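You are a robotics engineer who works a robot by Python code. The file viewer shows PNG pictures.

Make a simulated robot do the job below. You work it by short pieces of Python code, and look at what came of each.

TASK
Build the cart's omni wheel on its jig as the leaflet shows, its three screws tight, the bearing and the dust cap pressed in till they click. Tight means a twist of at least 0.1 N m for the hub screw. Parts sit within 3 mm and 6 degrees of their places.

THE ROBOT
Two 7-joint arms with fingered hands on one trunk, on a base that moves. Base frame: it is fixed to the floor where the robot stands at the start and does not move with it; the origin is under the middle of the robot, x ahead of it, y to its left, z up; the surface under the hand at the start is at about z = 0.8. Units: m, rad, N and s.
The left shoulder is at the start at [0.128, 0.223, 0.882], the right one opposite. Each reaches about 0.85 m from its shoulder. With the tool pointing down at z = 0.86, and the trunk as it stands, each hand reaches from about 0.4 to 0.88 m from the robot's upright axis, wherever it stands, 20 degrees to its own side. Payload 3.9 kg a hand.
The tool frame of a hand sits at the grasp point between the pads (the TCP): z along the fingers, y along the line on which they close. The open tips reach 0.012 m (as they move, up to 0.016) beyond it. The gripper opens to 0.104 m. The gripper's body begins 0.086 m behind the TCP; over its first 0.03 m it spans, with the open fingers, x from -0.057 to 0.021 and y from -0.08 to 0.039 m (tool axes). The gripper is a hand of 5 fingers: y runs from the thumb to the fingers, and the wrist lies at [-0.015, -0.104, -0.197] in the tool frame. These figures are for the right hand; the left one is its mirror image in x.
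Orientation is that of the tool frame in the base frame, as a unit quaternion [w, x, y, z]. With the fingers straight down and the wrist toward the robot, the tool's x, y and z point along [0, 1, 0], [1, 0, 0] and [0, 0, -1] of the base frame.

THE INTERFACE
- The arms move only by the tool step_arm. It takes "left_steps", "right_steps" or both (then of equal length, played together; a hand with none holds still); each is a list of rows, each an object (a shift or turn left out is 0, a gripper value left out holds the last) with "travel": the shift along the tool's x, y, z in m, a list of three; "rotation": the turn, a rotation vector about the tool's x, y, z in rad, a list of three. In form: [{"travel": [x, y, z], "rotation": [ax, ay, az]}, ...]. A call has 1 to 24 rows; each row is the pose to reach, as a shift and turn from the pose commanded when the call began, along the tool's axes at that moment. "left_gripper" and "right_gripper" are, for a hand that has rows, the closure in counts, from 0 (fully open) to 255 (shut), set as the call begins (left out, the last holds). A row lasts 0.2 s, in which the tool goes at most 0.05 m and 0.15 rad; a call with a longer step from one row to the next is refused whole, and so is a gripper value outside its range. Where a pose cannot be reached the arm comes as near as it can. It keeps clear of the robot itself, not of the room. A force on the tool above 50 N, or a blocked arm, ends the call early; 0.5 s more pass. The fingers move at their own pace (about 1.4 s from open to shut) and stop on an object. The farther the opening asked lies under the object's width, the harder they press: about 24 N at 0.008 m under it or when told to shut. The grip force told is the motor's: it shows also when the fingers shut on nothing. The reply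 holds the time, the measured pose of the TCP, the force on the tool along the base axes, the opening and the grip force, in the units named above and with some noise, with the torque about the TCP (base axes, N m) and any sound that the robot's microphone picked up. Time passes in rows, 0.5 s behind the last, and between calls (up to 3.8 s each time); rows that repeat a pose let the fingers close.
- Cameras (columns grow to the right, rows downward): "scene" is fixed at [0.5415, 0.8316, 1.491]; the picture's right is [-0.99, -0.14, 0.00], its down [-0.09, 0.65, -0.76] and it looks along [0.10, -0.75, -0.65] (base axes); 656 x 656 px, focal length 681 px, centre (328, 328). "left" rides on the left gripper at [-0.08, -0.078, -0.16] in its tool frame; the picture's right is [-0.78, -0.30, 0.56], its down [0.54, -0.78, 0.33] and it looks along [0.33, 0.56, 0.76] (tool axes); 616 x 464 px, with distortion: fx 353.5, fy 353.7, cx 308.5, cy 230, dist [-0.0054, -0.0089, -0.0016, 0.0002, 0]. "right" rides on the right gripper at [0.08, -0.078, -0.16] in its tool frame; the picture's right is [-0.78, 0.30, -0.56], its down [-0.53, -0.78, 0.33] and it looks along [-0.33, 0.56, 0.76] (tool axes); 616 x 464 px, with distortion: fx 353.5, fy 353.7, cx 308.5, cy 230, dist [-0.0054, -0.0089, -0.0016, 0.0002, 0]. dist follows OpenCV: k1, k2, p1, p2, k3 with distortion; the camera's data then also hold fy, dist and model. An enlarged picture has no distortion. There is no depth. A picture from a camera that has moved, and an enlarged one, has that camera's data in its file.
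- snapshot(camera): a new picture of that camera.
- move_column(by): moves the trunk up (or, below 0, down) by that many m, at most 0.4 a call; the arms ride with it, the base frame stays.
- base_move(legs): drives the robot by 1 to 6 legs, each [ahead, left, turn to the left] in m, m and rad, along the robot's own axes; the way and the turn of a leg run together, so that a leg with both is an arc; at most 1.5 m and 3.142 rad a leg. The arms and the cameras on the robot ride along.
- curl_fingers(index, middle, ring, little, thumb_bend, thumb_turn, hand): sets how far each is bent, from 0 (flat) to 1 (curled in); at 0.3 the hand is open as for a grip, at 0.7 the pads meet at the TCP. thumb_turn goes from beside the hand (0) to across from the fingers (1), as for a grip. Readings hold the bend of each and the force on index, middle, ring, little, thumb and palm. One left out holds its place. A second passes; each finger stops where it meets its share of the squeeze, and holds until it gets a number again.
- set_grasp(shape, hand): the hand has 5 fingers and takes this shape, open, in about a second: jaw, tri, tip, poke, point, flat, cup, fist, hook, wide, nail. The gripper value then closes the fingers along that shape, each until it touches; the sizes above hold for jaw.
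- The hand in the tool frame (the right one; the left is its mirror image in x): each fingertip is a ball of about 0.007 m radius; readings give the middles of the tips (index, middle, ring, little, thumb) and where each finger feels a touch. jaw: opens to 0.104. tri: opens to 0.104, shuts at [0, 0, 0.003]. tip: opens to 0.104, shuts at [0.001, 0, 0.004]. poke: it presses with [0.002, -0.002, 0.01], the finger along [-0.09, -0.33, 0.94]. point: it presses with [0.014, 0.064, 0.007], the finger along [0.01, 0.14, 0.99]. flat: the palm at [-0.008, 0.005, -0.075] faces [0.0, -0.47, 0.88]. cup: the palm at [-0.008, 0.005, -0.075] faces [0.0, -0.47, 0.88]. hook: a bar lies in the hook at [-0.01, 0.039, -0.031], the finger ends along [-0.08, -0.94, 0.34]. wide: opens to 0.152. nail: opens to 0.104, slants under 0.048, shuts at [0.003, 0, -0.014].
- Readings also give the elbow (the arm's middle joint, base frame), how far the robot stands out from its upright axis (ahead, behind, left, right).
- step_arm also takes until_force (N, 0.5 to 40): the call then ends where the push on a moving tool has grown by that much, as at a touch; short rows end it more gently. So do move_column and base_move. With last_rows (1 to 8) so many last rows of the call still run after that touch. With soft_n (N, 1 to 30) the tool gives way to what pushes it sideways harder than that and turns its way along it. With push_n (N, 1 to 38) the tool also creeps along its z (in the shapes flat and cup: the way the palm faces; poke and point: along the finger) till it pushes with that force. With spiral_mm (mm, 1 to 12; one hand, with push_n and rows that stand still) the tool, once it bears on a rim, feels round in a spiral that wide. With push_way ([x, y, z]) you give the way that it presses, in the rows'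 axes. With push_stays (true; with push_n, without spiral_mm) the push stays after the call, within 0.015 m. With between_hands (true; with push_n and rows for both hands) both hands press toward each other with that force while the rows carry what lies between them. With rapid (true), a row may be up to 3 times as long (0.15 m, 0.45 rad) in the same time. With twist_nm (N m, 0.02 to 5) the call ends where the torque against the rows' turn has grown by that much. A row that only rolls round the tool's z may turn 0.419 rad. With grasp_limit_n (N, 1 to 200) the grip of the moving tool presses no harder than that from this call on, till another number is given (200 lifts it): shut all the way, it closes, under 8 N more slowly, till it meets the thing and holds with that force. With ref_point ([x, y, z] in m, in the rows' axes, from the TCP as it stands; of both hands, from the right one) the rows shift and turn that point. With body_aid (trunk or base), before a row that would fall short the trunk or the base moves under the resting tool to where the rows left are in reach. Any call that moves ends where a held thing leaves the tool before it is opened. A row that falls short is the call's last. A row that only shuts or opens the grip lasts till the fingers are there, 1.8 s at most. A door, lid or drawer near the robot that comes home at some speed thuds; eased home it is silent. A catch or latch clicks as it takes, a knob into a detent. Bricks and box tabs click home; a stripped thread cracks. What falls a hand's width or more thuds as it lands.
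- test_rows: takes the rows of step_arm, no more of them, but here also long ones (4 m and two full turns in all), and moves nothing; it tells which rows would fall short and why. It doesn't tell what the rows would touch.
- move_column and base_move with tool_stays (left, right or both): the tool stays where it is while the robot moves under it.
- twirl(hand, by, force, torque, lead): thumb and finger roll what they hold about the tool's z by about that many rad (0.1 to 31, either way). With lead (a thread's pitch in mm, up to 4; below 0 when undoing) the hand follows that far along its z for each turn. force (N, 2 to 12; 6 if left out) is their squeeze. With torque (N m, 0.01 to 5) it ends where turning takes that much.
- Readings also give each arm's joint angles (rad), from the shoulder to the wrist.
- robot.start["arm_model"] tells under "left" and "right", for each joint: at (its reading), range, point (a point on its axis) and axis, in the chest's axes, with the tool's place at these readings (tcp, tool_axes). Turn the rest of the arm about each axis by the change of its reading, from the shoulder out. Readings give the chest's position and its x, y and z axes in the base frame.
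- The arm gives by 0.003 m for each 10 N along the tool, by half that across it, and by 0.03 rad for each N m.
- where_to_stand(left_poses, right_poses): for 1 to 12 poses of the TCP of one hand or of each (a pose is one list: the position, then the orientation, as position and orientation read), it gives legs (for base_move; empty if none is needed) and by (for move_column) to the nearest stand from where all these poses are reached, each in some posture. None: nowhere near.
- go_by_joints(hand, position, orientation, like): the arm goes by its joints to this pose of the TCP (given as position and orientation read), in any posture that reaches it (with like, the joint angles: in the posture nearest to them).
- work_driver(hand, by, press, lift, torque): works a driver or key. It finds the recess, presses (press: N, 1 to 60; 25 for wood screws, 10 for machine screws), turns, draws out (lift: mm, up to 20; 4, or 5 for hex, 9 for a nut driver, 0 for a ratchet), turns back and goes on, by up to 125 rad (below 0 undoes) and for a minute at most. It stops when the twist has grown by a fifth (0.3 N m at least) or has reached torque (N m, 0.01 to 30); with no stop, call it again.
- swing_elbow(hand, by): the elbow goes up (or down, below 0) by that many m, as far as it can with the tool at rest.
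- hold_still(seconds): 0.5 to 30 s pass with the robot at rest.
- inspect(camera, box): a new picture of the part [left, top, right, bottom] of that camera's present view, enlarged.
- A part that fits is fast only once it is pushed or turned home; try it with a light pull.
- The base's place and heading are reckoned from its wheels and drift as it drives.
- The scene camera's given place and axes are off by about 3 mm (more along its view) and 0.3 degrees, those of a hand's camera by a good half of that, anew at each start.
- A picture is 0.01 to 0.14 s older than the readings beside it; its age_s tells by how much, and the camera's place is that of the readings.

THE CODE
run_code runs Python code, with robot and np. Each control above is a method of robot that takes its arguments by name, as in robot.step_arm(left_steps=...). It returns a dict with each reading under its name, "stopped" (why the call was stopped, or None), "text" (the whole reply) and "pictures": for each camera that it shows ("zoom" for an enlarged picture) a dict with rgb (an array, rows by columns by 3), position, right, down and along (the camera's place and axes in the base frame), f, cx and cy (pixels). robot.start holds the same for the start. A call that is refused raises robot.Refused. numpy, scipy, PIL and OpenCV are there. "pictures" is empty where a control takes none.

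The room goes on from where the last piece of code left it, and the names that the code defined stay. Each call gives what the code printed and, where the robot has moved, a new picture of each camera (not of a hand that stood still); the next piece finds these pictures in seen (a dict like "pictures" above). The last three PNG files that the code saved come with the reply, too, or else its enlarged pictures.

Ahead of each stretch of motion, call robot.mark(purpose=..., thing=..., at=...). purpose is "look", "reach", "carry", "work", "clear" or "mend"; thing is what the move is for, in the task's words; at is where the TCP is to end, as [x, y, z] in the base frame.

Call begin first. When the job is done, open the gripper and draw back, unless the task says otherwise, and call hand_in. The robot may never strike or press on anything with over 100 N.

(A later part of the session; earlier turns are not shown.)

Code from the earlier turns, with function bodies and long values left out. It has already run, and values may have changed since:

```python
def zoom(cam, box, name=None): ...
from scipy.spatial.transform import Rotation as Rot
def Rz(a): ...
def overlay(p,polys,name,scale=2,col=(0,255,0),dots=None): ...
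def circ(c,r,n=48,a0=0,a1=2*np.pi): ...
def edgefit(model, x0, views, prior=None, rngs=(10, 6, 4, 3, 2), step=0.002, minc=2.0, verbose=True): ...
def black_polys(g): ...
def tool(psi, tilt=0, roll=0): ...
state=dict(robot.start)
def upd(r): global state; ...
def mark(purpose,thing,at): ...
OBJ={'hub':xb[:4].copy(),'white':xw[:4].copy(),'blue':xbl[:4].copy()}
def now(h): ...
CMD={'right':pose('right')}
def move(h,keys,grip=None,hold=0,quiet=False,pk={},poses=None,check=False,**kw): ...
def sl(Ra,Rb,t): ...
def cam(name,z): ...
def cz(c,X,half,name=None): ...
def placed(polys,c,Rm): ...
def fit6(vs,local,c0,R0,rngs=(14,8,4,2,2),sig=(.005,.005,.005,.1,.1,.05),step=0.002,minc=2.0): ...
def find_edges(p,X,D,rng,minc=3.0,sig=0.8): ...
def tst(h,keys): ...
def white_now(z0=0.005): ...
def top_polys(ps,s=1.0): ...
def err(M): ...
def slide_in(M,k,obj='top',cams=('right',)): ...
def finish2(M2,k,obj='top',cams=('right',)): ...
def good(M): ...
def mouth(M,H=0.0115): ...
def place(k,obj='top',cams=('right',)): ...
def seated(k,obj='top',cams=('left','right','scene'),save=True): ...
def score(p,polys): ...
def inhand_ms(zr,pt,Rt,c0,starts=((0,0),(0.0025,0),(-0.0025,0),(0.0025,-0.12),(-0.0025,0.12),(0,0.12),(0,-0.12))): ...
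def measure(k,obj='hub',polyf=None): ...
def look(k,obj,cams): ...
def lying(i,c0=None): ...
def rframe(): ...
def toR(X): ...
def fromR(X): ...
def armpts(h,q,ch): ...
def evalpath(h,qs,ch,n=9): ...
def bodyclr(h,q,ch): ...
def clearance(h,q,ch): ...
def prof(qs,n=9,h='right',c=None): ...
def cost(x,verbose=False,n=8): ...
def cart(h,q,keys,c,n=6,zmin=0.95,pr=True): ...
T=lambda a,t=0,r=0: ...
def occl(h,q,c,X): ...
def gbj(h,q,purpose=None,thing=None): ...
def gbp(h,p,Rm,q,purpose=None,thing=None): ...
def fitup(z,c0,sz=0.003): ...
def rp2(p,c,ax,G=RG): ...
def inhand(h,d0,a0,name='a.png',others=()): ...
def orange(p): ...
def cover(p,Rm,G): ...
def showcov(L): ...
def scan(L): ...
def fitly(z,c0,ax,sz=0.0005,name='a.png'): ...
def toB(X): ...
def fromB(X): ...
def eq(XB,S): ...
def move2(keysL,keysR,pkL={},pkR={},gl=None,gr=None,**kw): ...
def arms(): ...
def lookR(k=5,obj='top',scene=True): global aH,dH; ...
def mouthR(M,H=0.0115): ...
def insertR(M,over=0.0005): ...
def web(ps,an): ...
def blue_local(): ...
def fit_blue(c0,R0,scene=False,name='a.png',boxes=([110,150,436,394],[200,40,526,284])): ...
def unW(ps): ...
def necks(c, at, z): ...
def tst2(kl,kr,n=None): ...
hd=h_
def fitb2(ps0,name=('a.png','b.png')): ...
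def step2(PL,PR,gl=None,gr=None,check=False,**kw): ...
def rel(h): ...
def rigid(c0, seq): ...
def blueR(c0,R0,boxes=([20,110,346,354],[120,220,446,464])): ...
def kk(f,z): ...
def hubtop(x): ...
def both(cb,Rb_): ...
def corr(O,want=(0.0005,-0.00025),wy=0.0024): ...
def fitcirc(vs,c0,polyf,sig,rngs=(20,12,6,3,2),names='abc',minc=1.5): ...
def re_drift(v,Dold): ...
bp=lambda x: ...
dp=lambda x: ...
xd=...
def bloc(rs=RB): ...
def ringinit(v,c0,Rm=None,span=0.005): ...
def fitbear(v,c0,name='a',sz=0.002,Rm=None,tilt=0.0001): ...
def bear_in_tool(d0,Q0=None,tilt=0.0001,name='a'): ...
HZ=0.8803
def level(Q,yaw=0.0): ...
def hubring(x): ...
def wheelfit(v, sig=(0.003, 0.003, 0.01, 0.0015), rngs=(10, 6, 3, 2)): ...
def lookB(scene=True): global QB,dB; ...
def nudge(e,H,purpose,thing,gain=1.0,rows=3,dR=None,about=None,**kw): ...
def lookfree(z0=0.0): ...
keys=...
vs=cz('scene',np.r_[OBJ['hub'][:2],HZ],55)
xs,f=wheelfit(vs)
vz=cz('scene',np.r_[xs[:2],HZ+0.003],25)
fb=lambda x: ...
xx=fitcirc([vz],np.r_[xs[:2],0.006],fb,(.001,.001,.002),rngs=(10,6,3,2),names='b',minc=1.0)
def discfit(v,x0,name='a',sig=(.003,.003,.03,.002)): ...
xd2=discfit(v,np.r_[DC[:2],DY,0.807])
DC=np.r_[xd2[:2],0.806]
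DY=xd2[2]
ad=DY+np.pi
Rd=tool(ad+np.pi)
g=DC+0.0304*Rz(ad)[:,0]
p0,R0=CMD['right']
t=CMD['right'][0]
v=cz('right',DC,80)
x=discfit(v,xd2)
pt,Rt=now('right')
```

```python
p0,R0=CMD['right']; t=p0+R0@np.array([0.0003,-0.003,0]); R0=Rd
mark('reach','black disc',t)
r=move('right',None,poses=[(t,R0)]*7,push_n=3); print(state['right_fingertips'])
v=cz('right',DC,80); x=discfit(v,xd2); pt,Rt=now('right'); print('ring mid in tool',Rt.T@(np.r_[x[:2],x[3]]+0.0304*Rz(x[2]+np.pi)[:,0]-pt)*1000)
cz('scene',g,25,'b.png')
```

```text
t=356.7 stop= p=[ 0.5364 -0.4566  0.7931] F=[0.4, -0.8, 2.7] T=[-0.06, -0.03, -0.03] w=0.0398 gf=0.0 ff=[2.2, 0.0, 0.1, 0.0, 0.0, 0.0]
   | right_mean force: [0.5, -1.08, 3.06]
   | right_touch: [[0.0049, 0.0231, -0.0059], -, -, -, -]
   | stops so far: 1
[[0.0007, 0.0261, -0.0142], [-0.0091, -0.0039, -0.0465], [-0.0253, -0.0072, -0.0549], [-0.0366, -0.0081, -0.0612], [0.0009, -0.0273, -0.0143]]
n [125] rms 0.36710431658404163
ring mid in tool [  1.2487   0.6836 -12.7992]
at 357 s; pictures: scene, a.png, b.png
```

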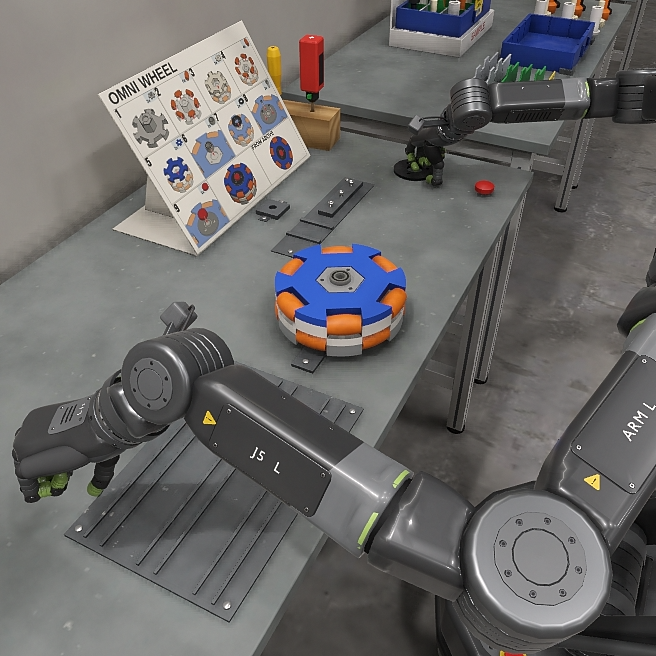

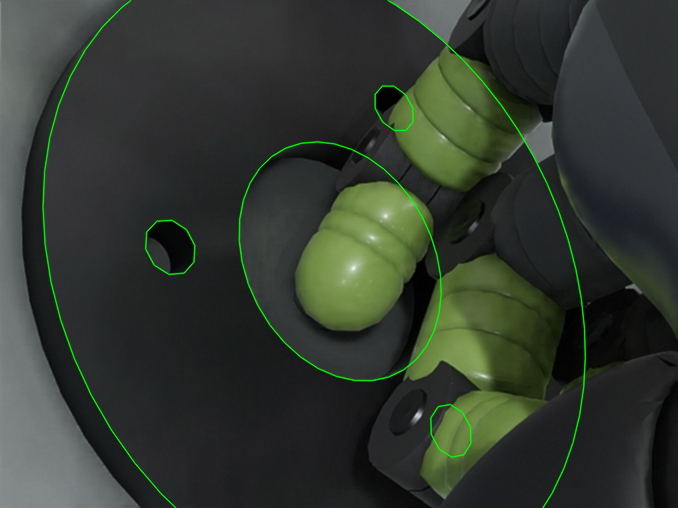

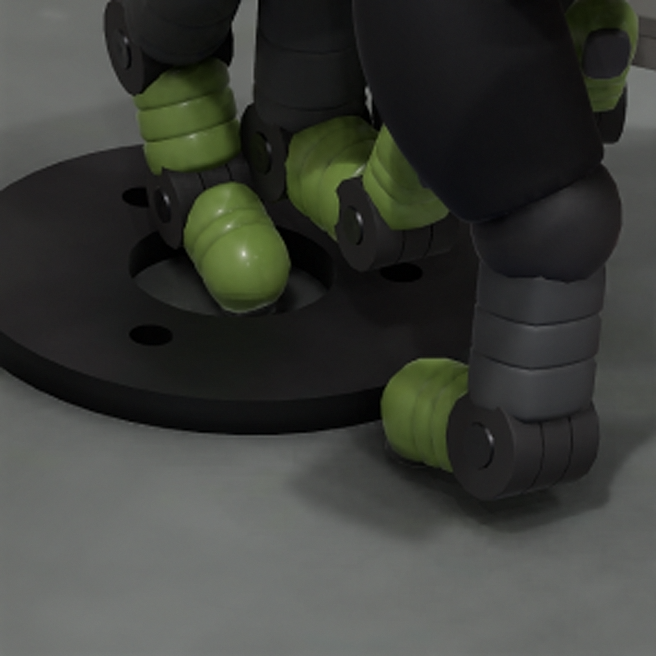

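```python
t,R0=CMD['right']; mark('reach','black disc',t)
r=move('right',None,poses=[(t,R0)]*8,push_n=3,grip=255,grasp_limit_n=5); print(state['right_fingertips'])
def disc_local(): return black_polys([0,0,0,0,0.044,0.01665,0.02695,0.0036])
def disc6(c0,R0,name='a',scene=True,sig=(.002,.002,.002,.05,.05,.03)):
    vs=[cam('right',zoom('right',[215,160,435,345]))]
    c,Rm=fit6(vs,disc_local(),c0,R0,sig=sig,rngs=(12,8,4,2,2),step=0.0015,minc=1.0); overlay(vs[0],placed(disc_local(),c,Rm),name+'.png',1.2)
    pt,Rt=now('right'); print('disc',c,'normal',Rm[:,2],'in tool',(Rt.T@(c-pt)*1000).round(1)); 
    if scene: cz('scene',c,35,'b.png')
    return c,Rm,Rt.T@(c-pt),Rt.T@Rm
cd,Qd,dD,QD=disc6(np.r_[x[:2],x[3]],Rz(x[2]))
```

```text
t=359.7 stop= p=[ 0.5369 -0.4563  0.7936] F=[-0.1, -1.0, 3.4] T=[-0.01, -0.02, -0.02] w=0.0225 gf=5.5 ff=[7.4, 0.1, 0.0, 0.0, 5.7, 0.0]
   | right_mean force: [-0.05, -0.63, 3.18]
   | right_touch: [[0.0014, 0.0125, -0.0098], -, -, -, [0.0019, -0.014, -0.0111]]
   | stops so far: 1
[[0.0022, 0.0187, -0.0138], [-0.0091, -0.0032, -0.0566], [-0.0247, -0.0057, -0.0648], [-0.0365, -0.0065, -0.0689], [0.0019, -0.0199, -0.0147]]
n [126] rms 0.3338235508049293
disc [ 0.555  -0.4813  0.8072] normal [-0.0007  0.0027  1.    ] in tool [  1.8  30.9 -13.3]
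at 360 s; pictures: scene, right, a.png, b.png
```

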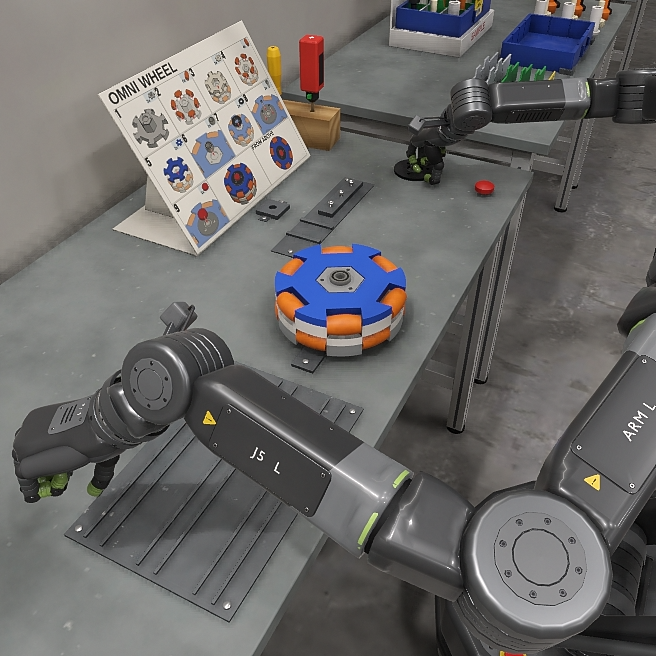

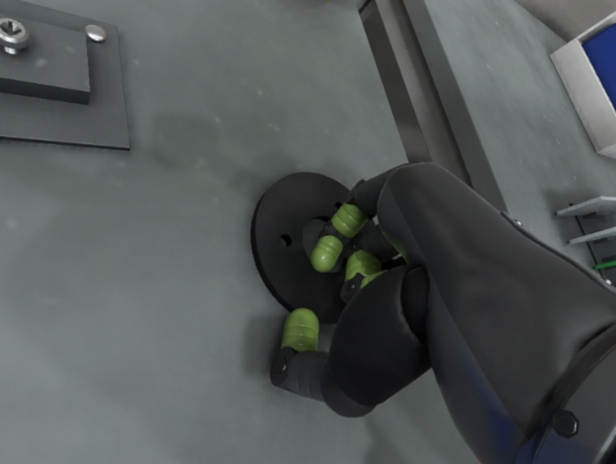

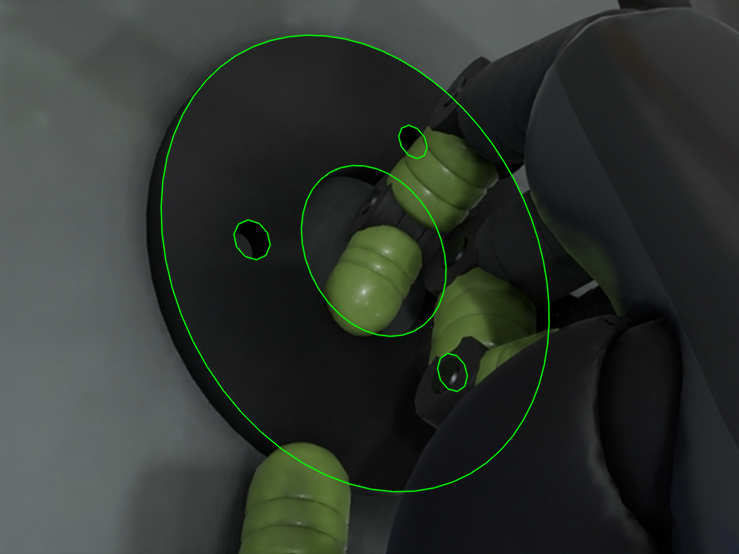

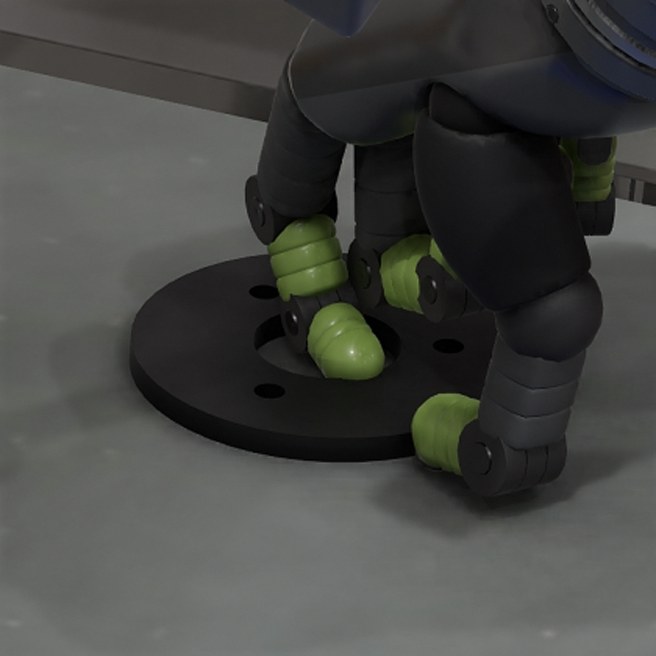

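```python
t,R0=CMD['right']; mark('carry','black disc',t+[0,0,0.016])
r=move('right',None,poses=[(t+[0,0,z_],R0) for z_ in(0.002,0.006,0.012,0.016)]); print(state['right_fingertips'])
pt,Rt=now('right'); cd,Qd,dD,QD=disc6(pt+Rt@dD,Rt@QD,sig=(.002,.002,.004,.15,.15,.03))
```

```text
t=360.8 stop= p=[ 0.5358 -0.4574  0.8072] F=[0.1, 1.0, -0.5] T=[0.03, 0.02, 0.01] w=0.0213 gf=4.2 ff=[4.1, 0.0, 0.0, 0.0, 3.9, 0.1]
   | right_touch: [[0.0007, 0.0137, -0.0076], -, -, -, [0.004, -0.0138, -0.0088]]
   | stops so far: 1
[[0.0028, 0.0183, -0.0133], [-0.0091, -0.0032, -0.0566], [-0.0247, -0.0057, -0.0648], [-0.0365, -0.0065, -0.0689], [0.0034, -0.0185, -0.0145]]
n [83] rms 0.47398947703365407
disc [ 0.5549 -0.4819  0.8194] normal [0.0982 0.0669 0.9929] in tool [  1.5  31.3 -11.9]
at 361 s; pictures: scene, right, a.png, b.png
```

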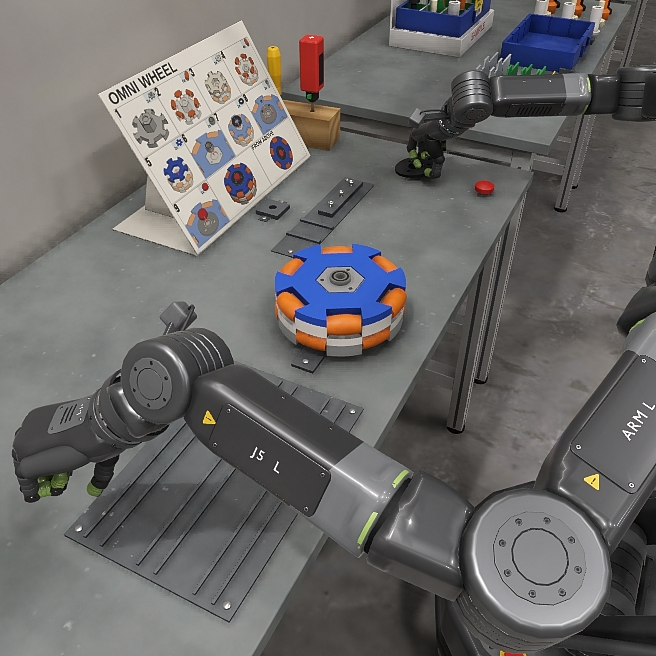

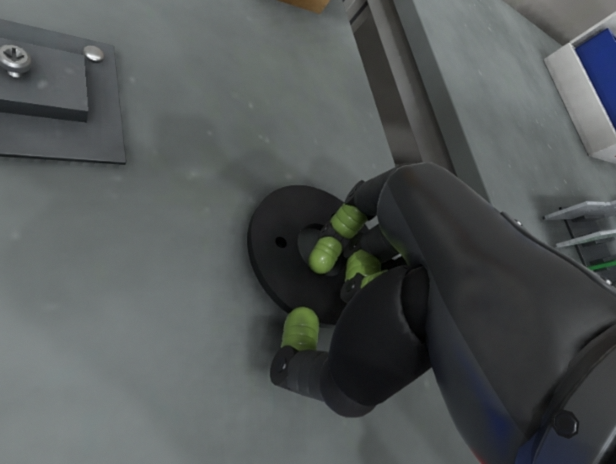

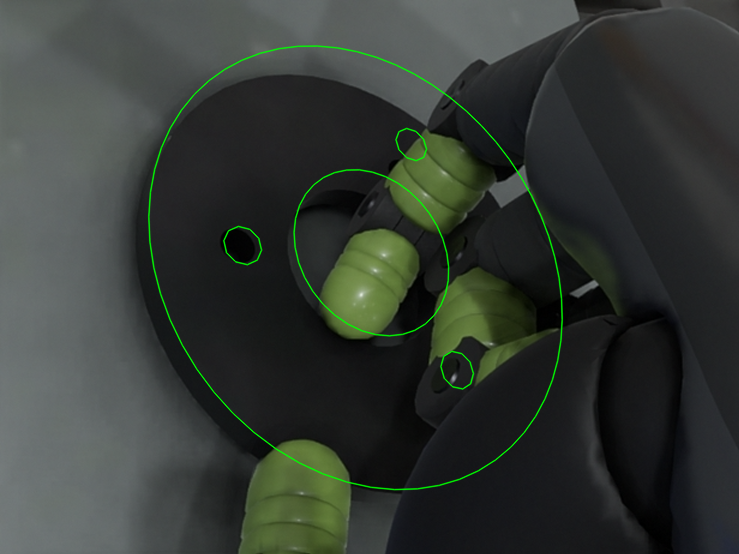

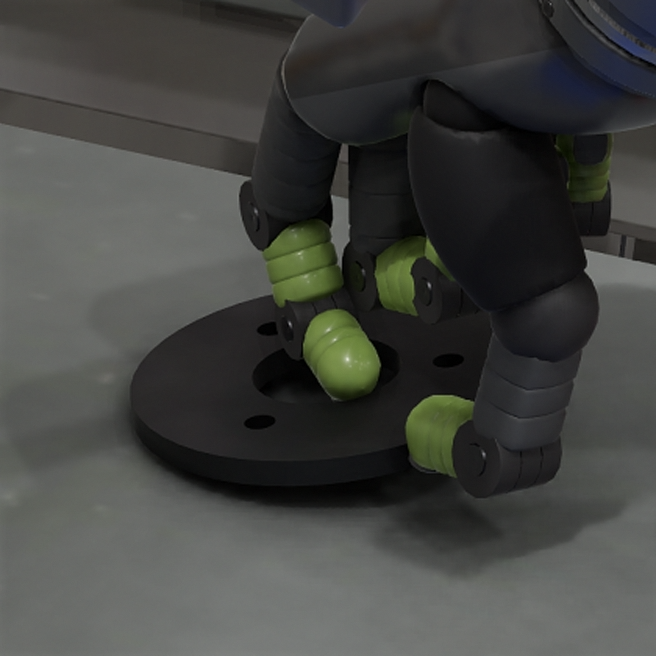

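```python
p0,R0=CMD['right']; mark('mend','black disc',p0-[0,0,0.013])
r=move('right',None,poses=[(p0-[0,0,z_],R0) for z_ in(0.005,0.010,0.013)])
p0,R0=CMD['right']; r=move('right',None,poses=[(p0,R0)],grip=178); print(state['right_fingertips'])
cd,Qd,dD,QD=disc6(np.r_[x[:2],0.807],Rz(x[2]),sig=(.003,.003,.001,.02,.02,.05))
```

```text
t=361.7 stop= p=[ 0.5376 -0.4567  0.7975] F=[-0.3, -0.3, 3.7] T=[-0.01, -0.07, 0.0] w=0.0213 gf=5.4 ff=[6.1, 0.1, 0.0, 0.0, 6.0, 0.1]
   | right_touch: [[0.0058, 0.0132, -0.007], -, -, -, [0.0055, -0.0142, -0.0083]]
   | stops so far: 1
t=363.4 stop= p=[ 0.5378 -0.4556  0.7963] F=[-0.2, 0.4, -0.2] T=[-0.02, 0.01, 0.04] w=0.0307 gf=0.0 ff=[0.1, 0.1, 0.1, 0.0, 0.1, 0.0]
   | right_mean force: [-0.06, 0.1, 0.28]
   | stops so far: 1
[[0.0019, 0.0235, -0.014], [-0.0082, -0.0044, -0.0484], [-0.0246, -0.0074, -0.0582], [-0.0361, -0.0081, -0.0642], [0.0017, -0.0224, -0.0148]]
n [113] rms 0.560406947981488
disc [ 0.554  -0.481   0.8053] normal [-0.0217  0.0536  0.9983] in tool [ 0.8 29.7 -8.2]
at 363 s; pictures: scene, right, a.png, b.png
```

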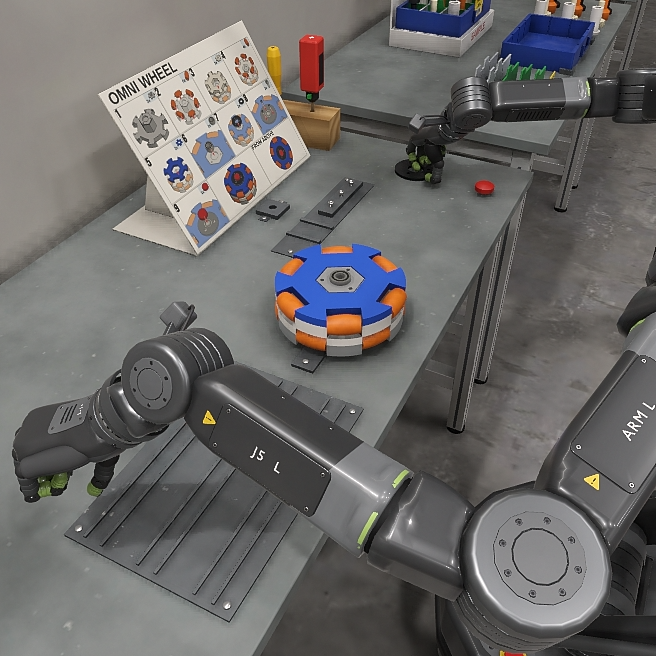

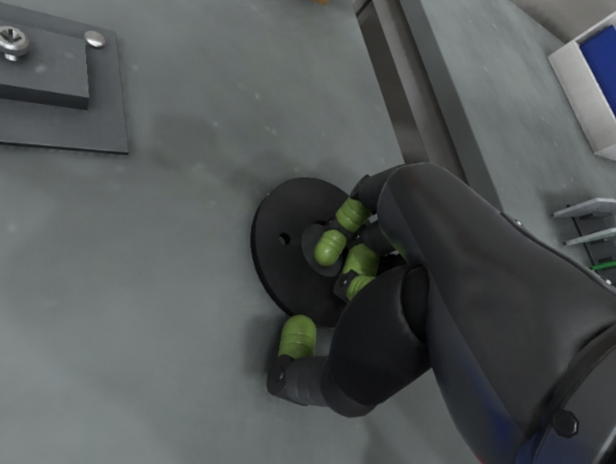

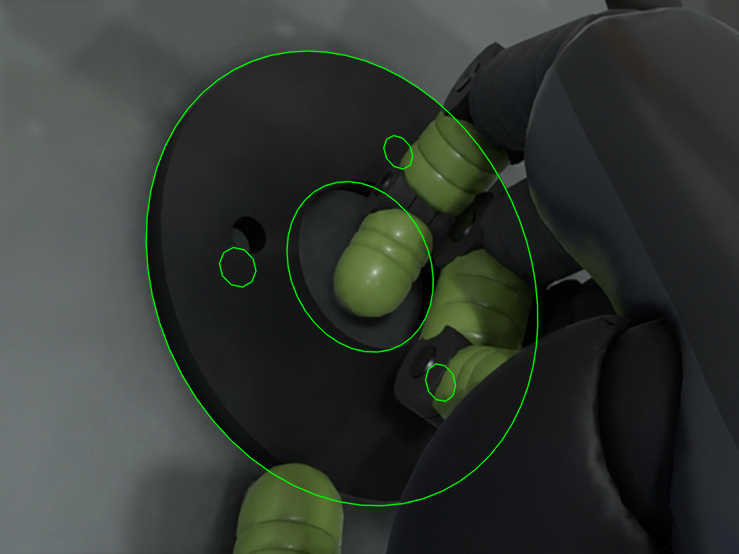

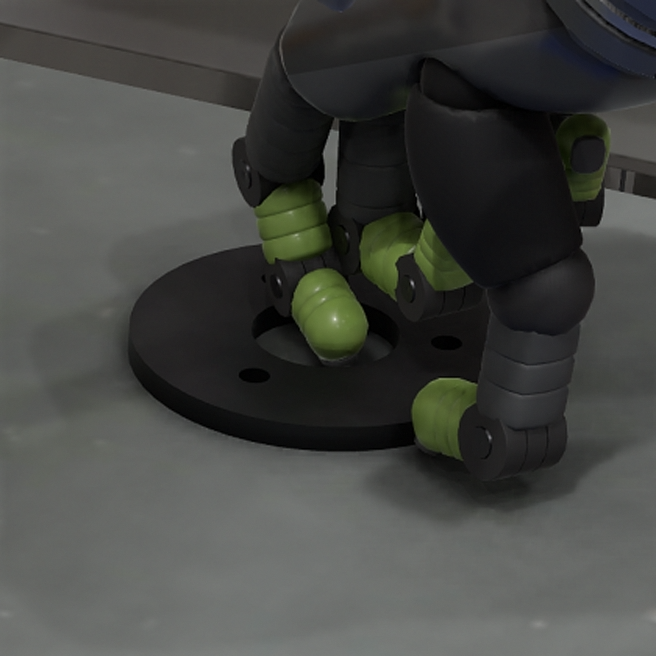

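```python
p0,R0=CMD['right']; t=np.r_[0.555,-0.4813,0.842]; mark('mend','black disc',t)
r=move('right',[(p0+[0,0,0.018],R0),(t,Rd)],pk=dict(vmax=0.02,blend=0.008))
r=upd(robot.set_grasp(shape='tri',hand='right')); print(state['right_fingertips'],state['right_grip_width'])
v=cz('right',DC,110); xd3=discfit(v,np.r_[0.555,-0.4813,DY,0.807]); pt,Rt=now('right'); print(xd3,Rt.T@(np.r_[xd3[:2],xd3[3]]-pt)*1000)
cz('scene',t-[0,0,0.01],40,'b.png')
```

```text
t=364.8 stop= p=[ 0.5556 -0.4809  0.841 ] F=[0.3, 0.5, 0.4] T=[-0.01, -0.01, 0.01] w=0.0308 gf=0.0 ff=[0.1, 0.0, 0.0, 0.0, 0.0, 0.0]
   | stops so far: 1
[[0.0076, 0.0578, 0.0031], [-0.0086, 0.056, 0.0045], [-0.0253, -0.0074, -0.0552], [-0.0359, -0.0085, -0.0615], [0.0004, -0.059, 0.0021]] 0.0952
n [156] rms 0.574560942160209
[ 0.5535 -0.4796 -1.024   0.811 ] [ 0.571  -3.3583 31.2059]
at 366 s; pictures: scene, right, a.png, b.png
```

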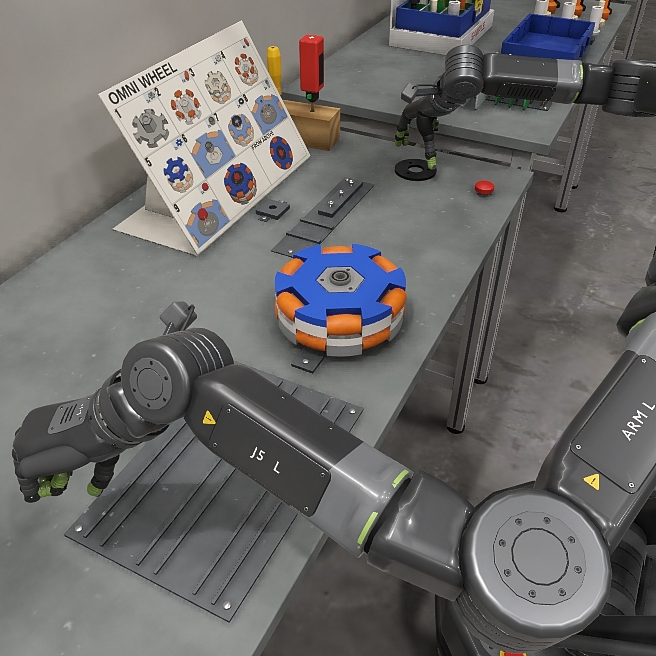

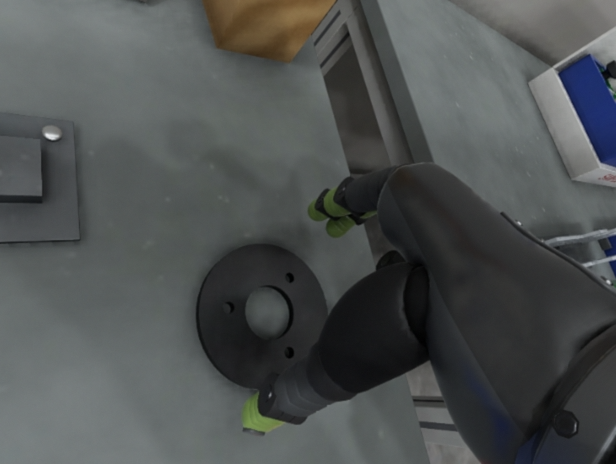

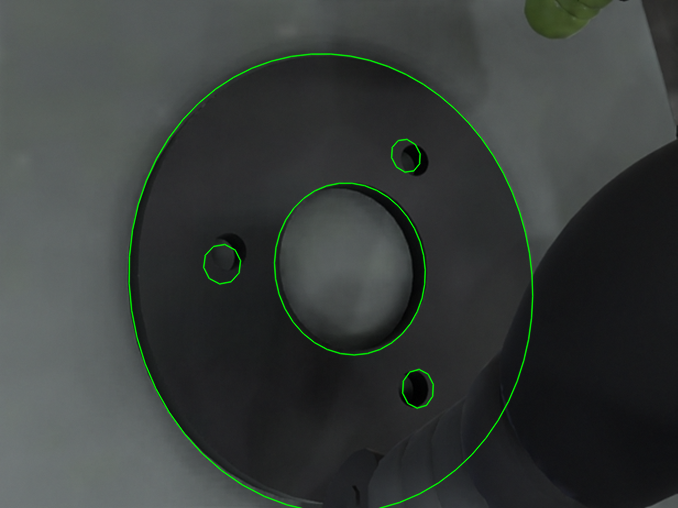

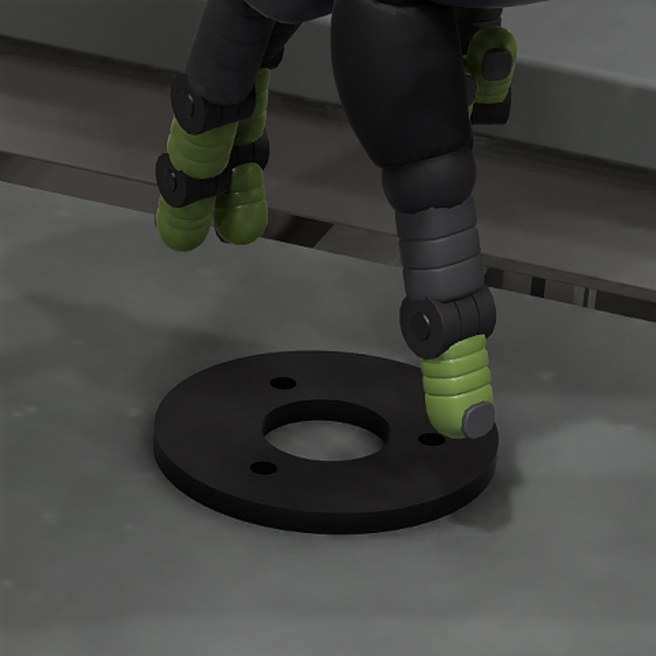

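```python
def gam(v,g=0.55):
    q=dict(v); q.pop('_f',None); q['rgb']=np.clip((v['rgb']/255.)**g*255,0,255).astype(np.uint8); return q
def disc_polys(v,c,Q,inner=True):
    a0=np.arctan2(*(Q.T@(v['position']-c))[1::-1]); b=np.array([0,0,-0.006])
    L=disc_local()+[circ(b,0.044,30,a0-1.2,a0+1.2)]+([circ(b,0.01665,16,a0+np.pi-1.1,a0+np.pi+1.1)] if inner else [])
    return placed(L,c,Q)
def discms(vs,c0,Q0,sig=(.002,.002,.001,.002,.002,.03),starts=None,name='a',inner=True):
    vs=[gam(v) for v in vs]; best=None
    def mk(x): return c0+x[:3],Rot.from_rotvec(x[3:]).as_matrix()@Q0
    model=lambda x:[(dict(v),disc_polys(v,*mk(x),inner)) for v in vs]
    for s_ in starts or [(0,0,0),(.0015,0,0),(-.0015,0,0),(0,.0015,0),(0,-.0015,0),(0,0,.04),(0,0,-.04)]:
        x=edgefit(model,np.array([s_[0],s_[1],0,0,0,s_[2]]),vs,prior=lambda x:x/np.array(sig),rngs=(8,5,3,2),step=0.002,minc=1.0,verbose=False)
        sc_=sum(score(*m) for m in model(x))
        if best is None or sc_>best[0]: best=(sc_,x)
    for m,n in zip(model(best[1]),[name,'b']): overlay(*m,n+'.png',1.2)
    print('score',best[0]); return mk(best[1])
cd,Qd=discms([cz('right',DC,100)],np.array([0.555,-0.4813,0.8072]),Rz(DY)); pt,Rt=now('right'); print(cd,np.arctan2(Qd[1,0],Qd[0,0]),Rt.T@(cd-pt)*1000)
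```

```text
score 223
[ 0.5532 -0.4825  0.8075] -0.9693655841288271 [-1.3364 -1.2092 34.7106]
at 366 s; pictures: a.png
```

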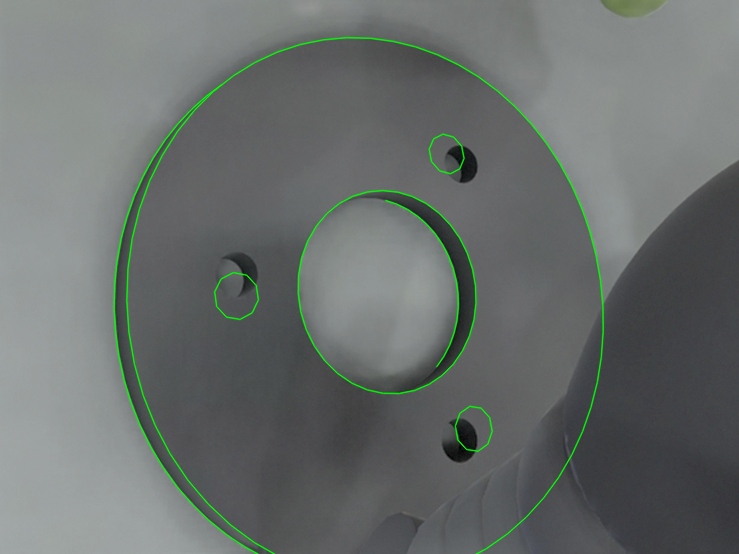

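```python
cd,Qd=discms([cz('right',DC,100)],cd,Rz(-1.09)); DY=np.arctan2(Qd[1,0],Qd[0,0]); print(cd,DY)
Rd=tool(DY,0.0); p0,R0=CMD['right']; pt,Rt=now('right'); t=np.r_[cd[:2],0.8125]+(p0-pt)*[0.5,0.5,0]+Rd@np.array([0.0003,0.001,0])
mark('reach','black disc',t)
r=move('right',None,poses=[(t+[0,0,z_],sl(R0,Rd,f)) for z_,f in((0.02,0.5),(0.01,1),(0.004,1),(0.001,1))],grip=0)
r=move('right',None,poses=[CMD['right']]*5,push_n=6); print(state['right_fingertips'])
cd,Qd=discms([cz('right',cd,120)],cd,Qd); pt,Rt=now('right'); print(cd,Rt.T@(cd-pt)*1000); cz('scene',cd+[0,0,0.01],32,'b.png')
```

```text
score 242
[ 0.5531 -0.4825  0.8075] -1.0923286294859973
t=367.1 stop= p=[ 0.5539 -0.483   0.8124] F=[-0.1, 0.8, -0.3] T=[0.02, -0.01, 0.06] w=0.0995 gf=0.0 ff=[0.0, 0.0, 0.1, 0.0, 0.0, 0.1]
   | stops so far: 1
t=368.3 stop= p=[ 0.5539 -0.484   0.8109] F=[-0.3, 0.4, 5.4] T=[-0.38, -0.1, -0.04] w=0.1003 gf=0.1 ff=[0.0, 6.0, 0.0, 0.0, 0.0, 0.0]
   | right_mean force: [-0.73, 0.46, 4.06]
   | right_touch: [-, [-0.0103, 0.0614, 0.0118], -, -, -]
   | stops so far: 1
[[0.0074, 0.0578, 0.0033], [-0.0089, 0.0592, 0.0039], [-0.0253, -0.0074, -0.0552], [-0.0359, -0.0085, -0.0615], [0.0, -0.0602, 0.0024]]
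score 229
[ 0.5533 -0.4816  0.8069] [ 0.6921 -1.5656  4.0962]
at 368 s; pictures: scene, right, a.png, b.png
```

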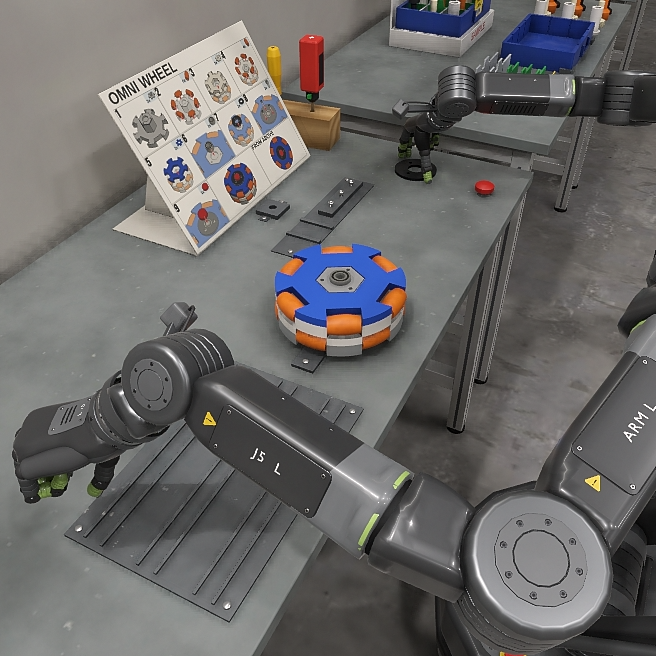

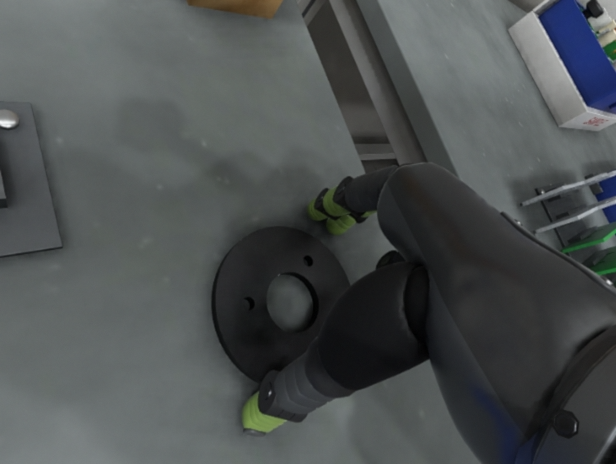

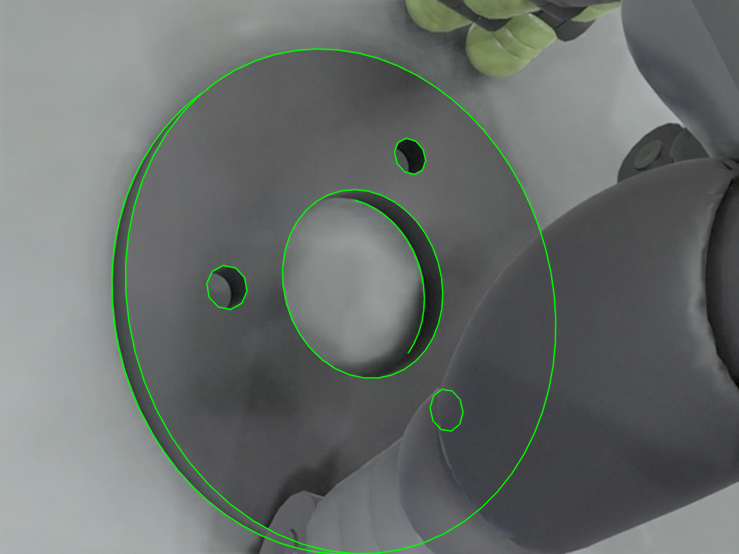

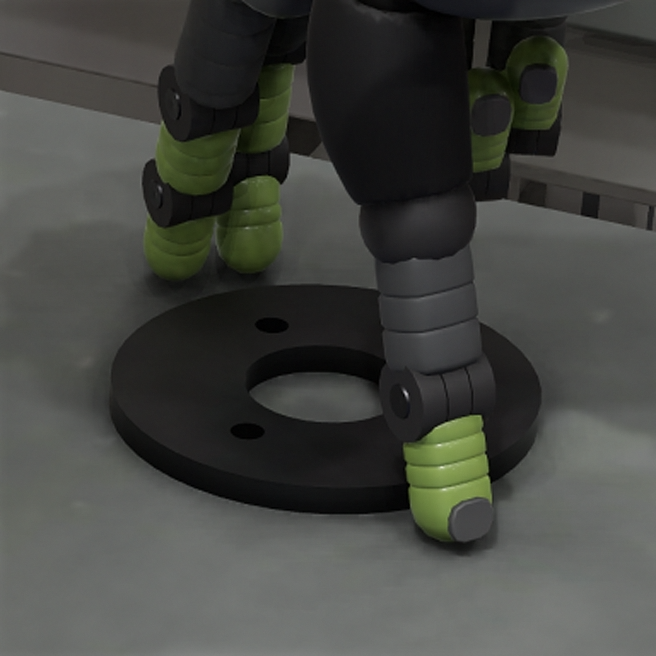

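```python
p0,R0=CMD['right']; R1=tool(DY,0.024,-0.02); t=p0+R0@np.array([0.0007,-0.0003,0])-[0,0,0.001]
mark('reach','black disc',t)
r=move('right',None,poses=[(t,R1)]*4,push_n=7)
t,_=CMD['right']; r=move('right',None,poses=[CMD['right']]*7,push_n=7,grip=255,grasp_limit_n=8); print(state['right_fingertips'])
cd,Qd=discms([cz('right',cd,120)],cd,Qd); pt,Rt=now('right'); print(cd,Rt.T@(cd-pt)*1000); cz('scene',cd+[0,0,0.01],32,'b.png')
```

```text
t=369.3 stop= p=[ 0.5533 -0.4813  0.8093] F=[-2.4, 0.5, 6.9] T=[-0.32, -0.11, -0.1] w=0.1012 gf=0.0 ff=[0.1, 5.7, 0.1, 0.0, 1.0, 0.1]
   | right_mean force: [-1.35, 0.48, 6.44]
   | right_touch: [-, [-0.0058, 0.0621, 0.0115], -, -, [0.0012, -0.0604, 0.0083]]
   | stops so far: 1
t=371.2 stop= p=[ 0.5551 -0.4835  0.81  ] F=[1.2, -1.2, 8.9] T=[-0.27, -0.08, 0.05] w=0.0812 gf=0.1 ff=[0.5, 6.8, 0.0, 0.1, 2.1, 0.1]
   | right_mean force: [0.37, -1.12, 7.32]
   | right_touch: [[0.0066, 0.0398, 0.0052], [-0.0062, 0.0459, 0.0115], -, -, [0.0002, -0.0526, 0.0071]]
   | stops so far: 1
[[0.0081, 0.0461, 0.0031], [-0.0098, 0.0458, 0.0028], [-0.0253, -0.0074, -0.0552], [-0.0359, -0.0085, -0.0615], [-0.0013, -0.0532, 0.0018]]
score 227
[ 0.5538 -0.483   0.8072] [-0.6564 -1.0345  3.9995]
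at 371 s; pictures: scene, right, a.png, b.png
```

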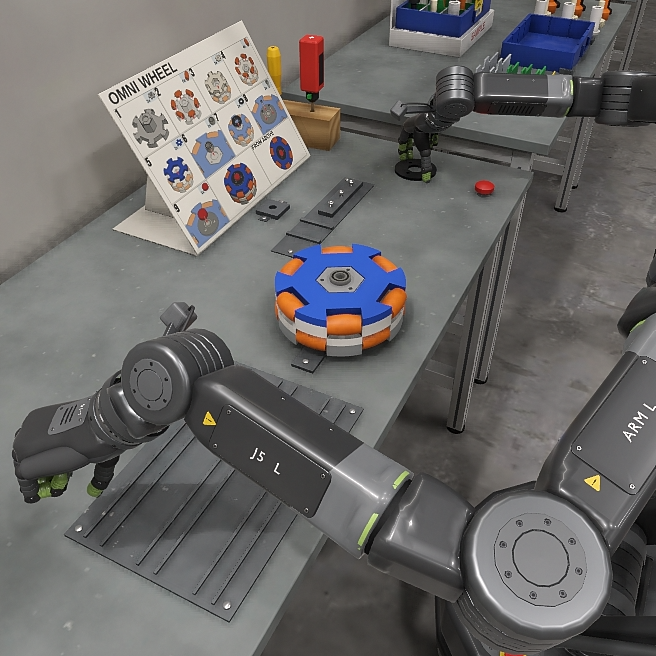

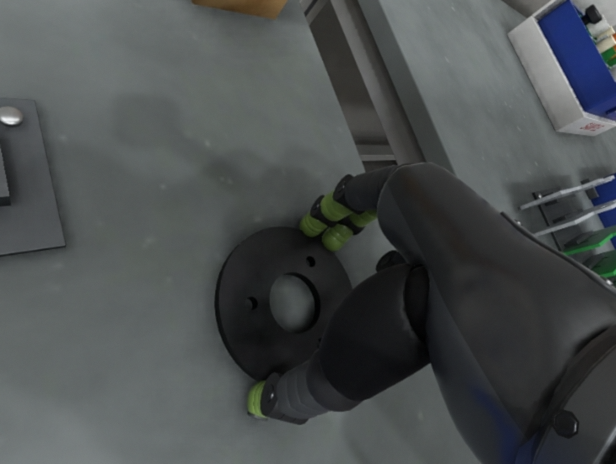

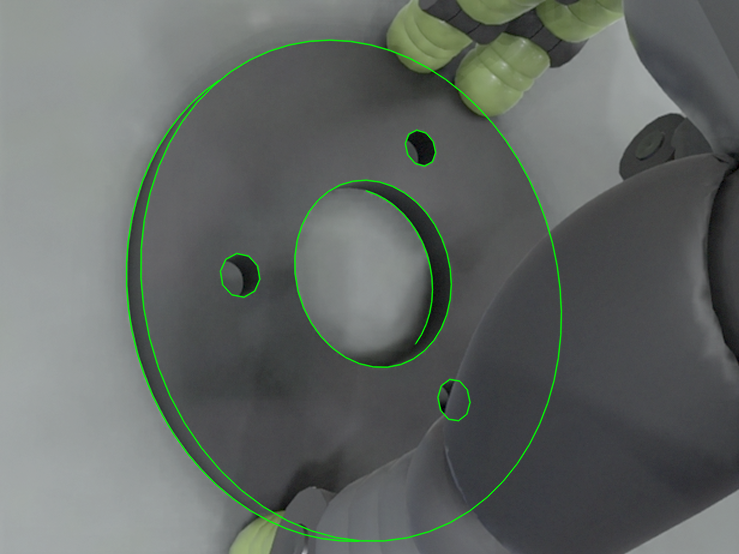

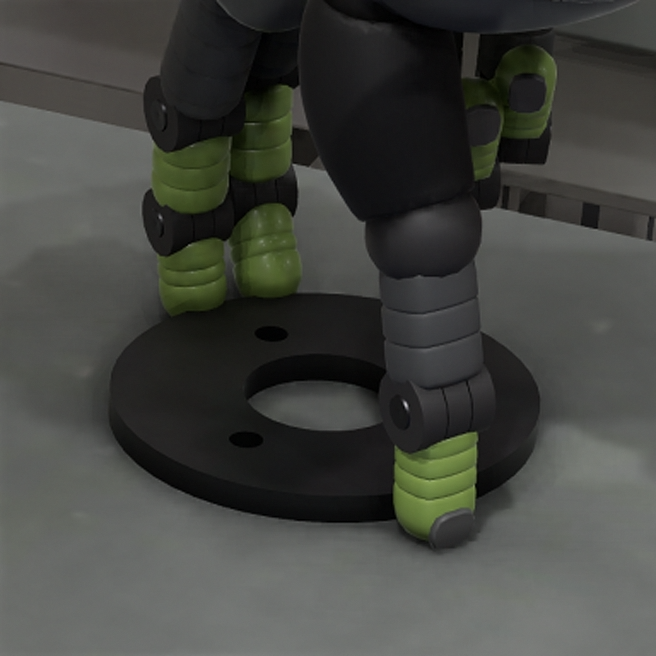

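```python
r=move('right',None,poses=[CMD['right']]*7,push_n=4,grip=255,grasp_limit_n=8); print(state['right_fingertips'])
cd,Qd=discms([cz('right',cd,120)],cd,Qd); pt,Rt=now('right'); print(cd,Rt.T@(cd-pt)*1000); cz('scene',cd+[0,0,0.01],32,'b.png')
```

```text
t=373.0 stop= p=[ 0.5548 -0.483   0.8105] F=[-1.1, 0.4, 4.9] T=[-0.06, -0.05, -0.02] w=0.0828 gf=7.9 ff=[3.7, 4.5, 0.0, 0.1, 7.1, 0.0]
   | right_mean force: [-0.23, -0.38, 5.03]
   | right_touch: [[0.0073, 0.0401, 0.0065], [-0.0076, 0.0424, 0.0081], -, -, [0.0012, -0.0464, 0.0047]]
   | stops so far: 1
[[0.0088, 0.0447, 0.0049], [-0.0091, 0.0449, 0.0042], [-0.0257, -0.007, -0.065], [-0.0373, -0.0061, -0.0696], [-0.0002, -0.0509, 0.0028]]
score 223
[ 0.5535 -0.4823  0.807 ] [-0.4034 -0.3857  4.6803]
at 373 s; pictures: scene, a.png, b.png
```

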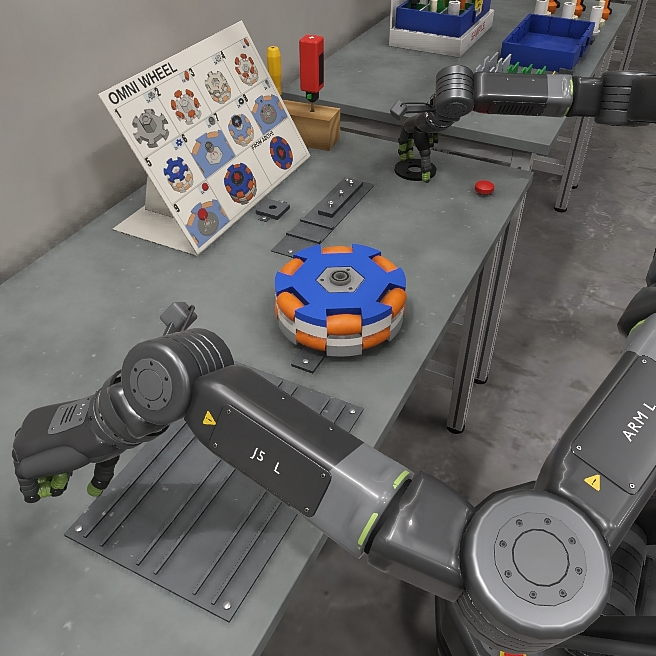

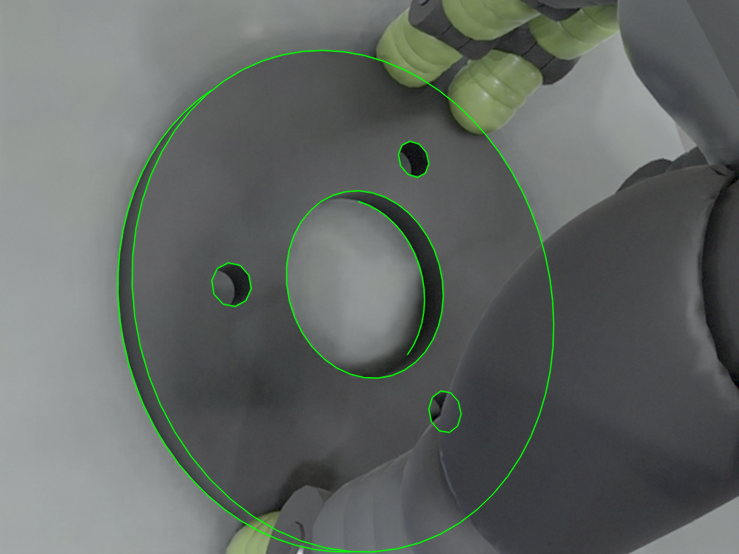

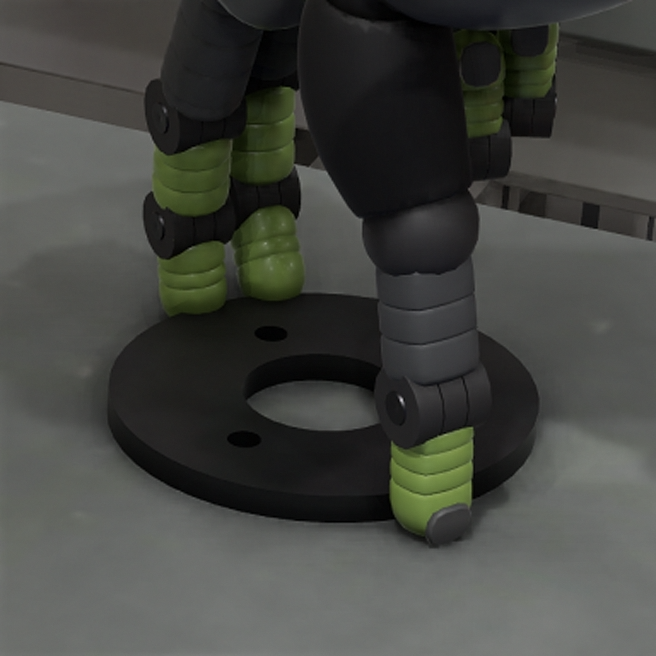

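```python
t,R0=CMD['right']; mark('carry','black disc',t+[0,0,0.01])
r=move('right',None,poses=[(t+[0,0,z_],R0) for z_ in(0.002,0.005,0.009,0.011)]); print(state['right_fingertips'])
pt,Rt=now('right'); cd2,Qd2=discms([cz('right',cd,120)],cd+[0,0,0.009],Qd,sig=(.002,.002,.004,.08,.08,.03)); pt,Rt=now('right'); print(cd2,Qd2[:,2],Rt.T@(cd2-pt)*1000); cz('scene',cd+[0,0,0.01],32,'b.png')
```

```text
t=374.5 stop=stopped in row 4 (right hand): the held thing left the tool; p=[ 0.5541 -0.4817  0.8201] F=[0.1, -0.3, -0.4] T=[0.01, -0.04, -0.04] w=0.0527 gf=8.1 ff=[0.0, 0.0, 0.0, 0.0, 0.0, 0.0]
   | stops so far: 1
[[0.0078, 0.0332, 0.0044], [-0.0091, 0.0337, 0.0037], [-0.0249, -0.0035, -0.0651], [-0.0373, -0.0061, -0.0696], [-0.0002, -0.0323, 0.0029]]
score 142
[ 0.5541 -0.4807  0.8137] [0.0294 0.049  0.9984] [ 1.6687 -1.4921  5.7846]
at 376 s; pictures: scene, right, a.png, b.png
```

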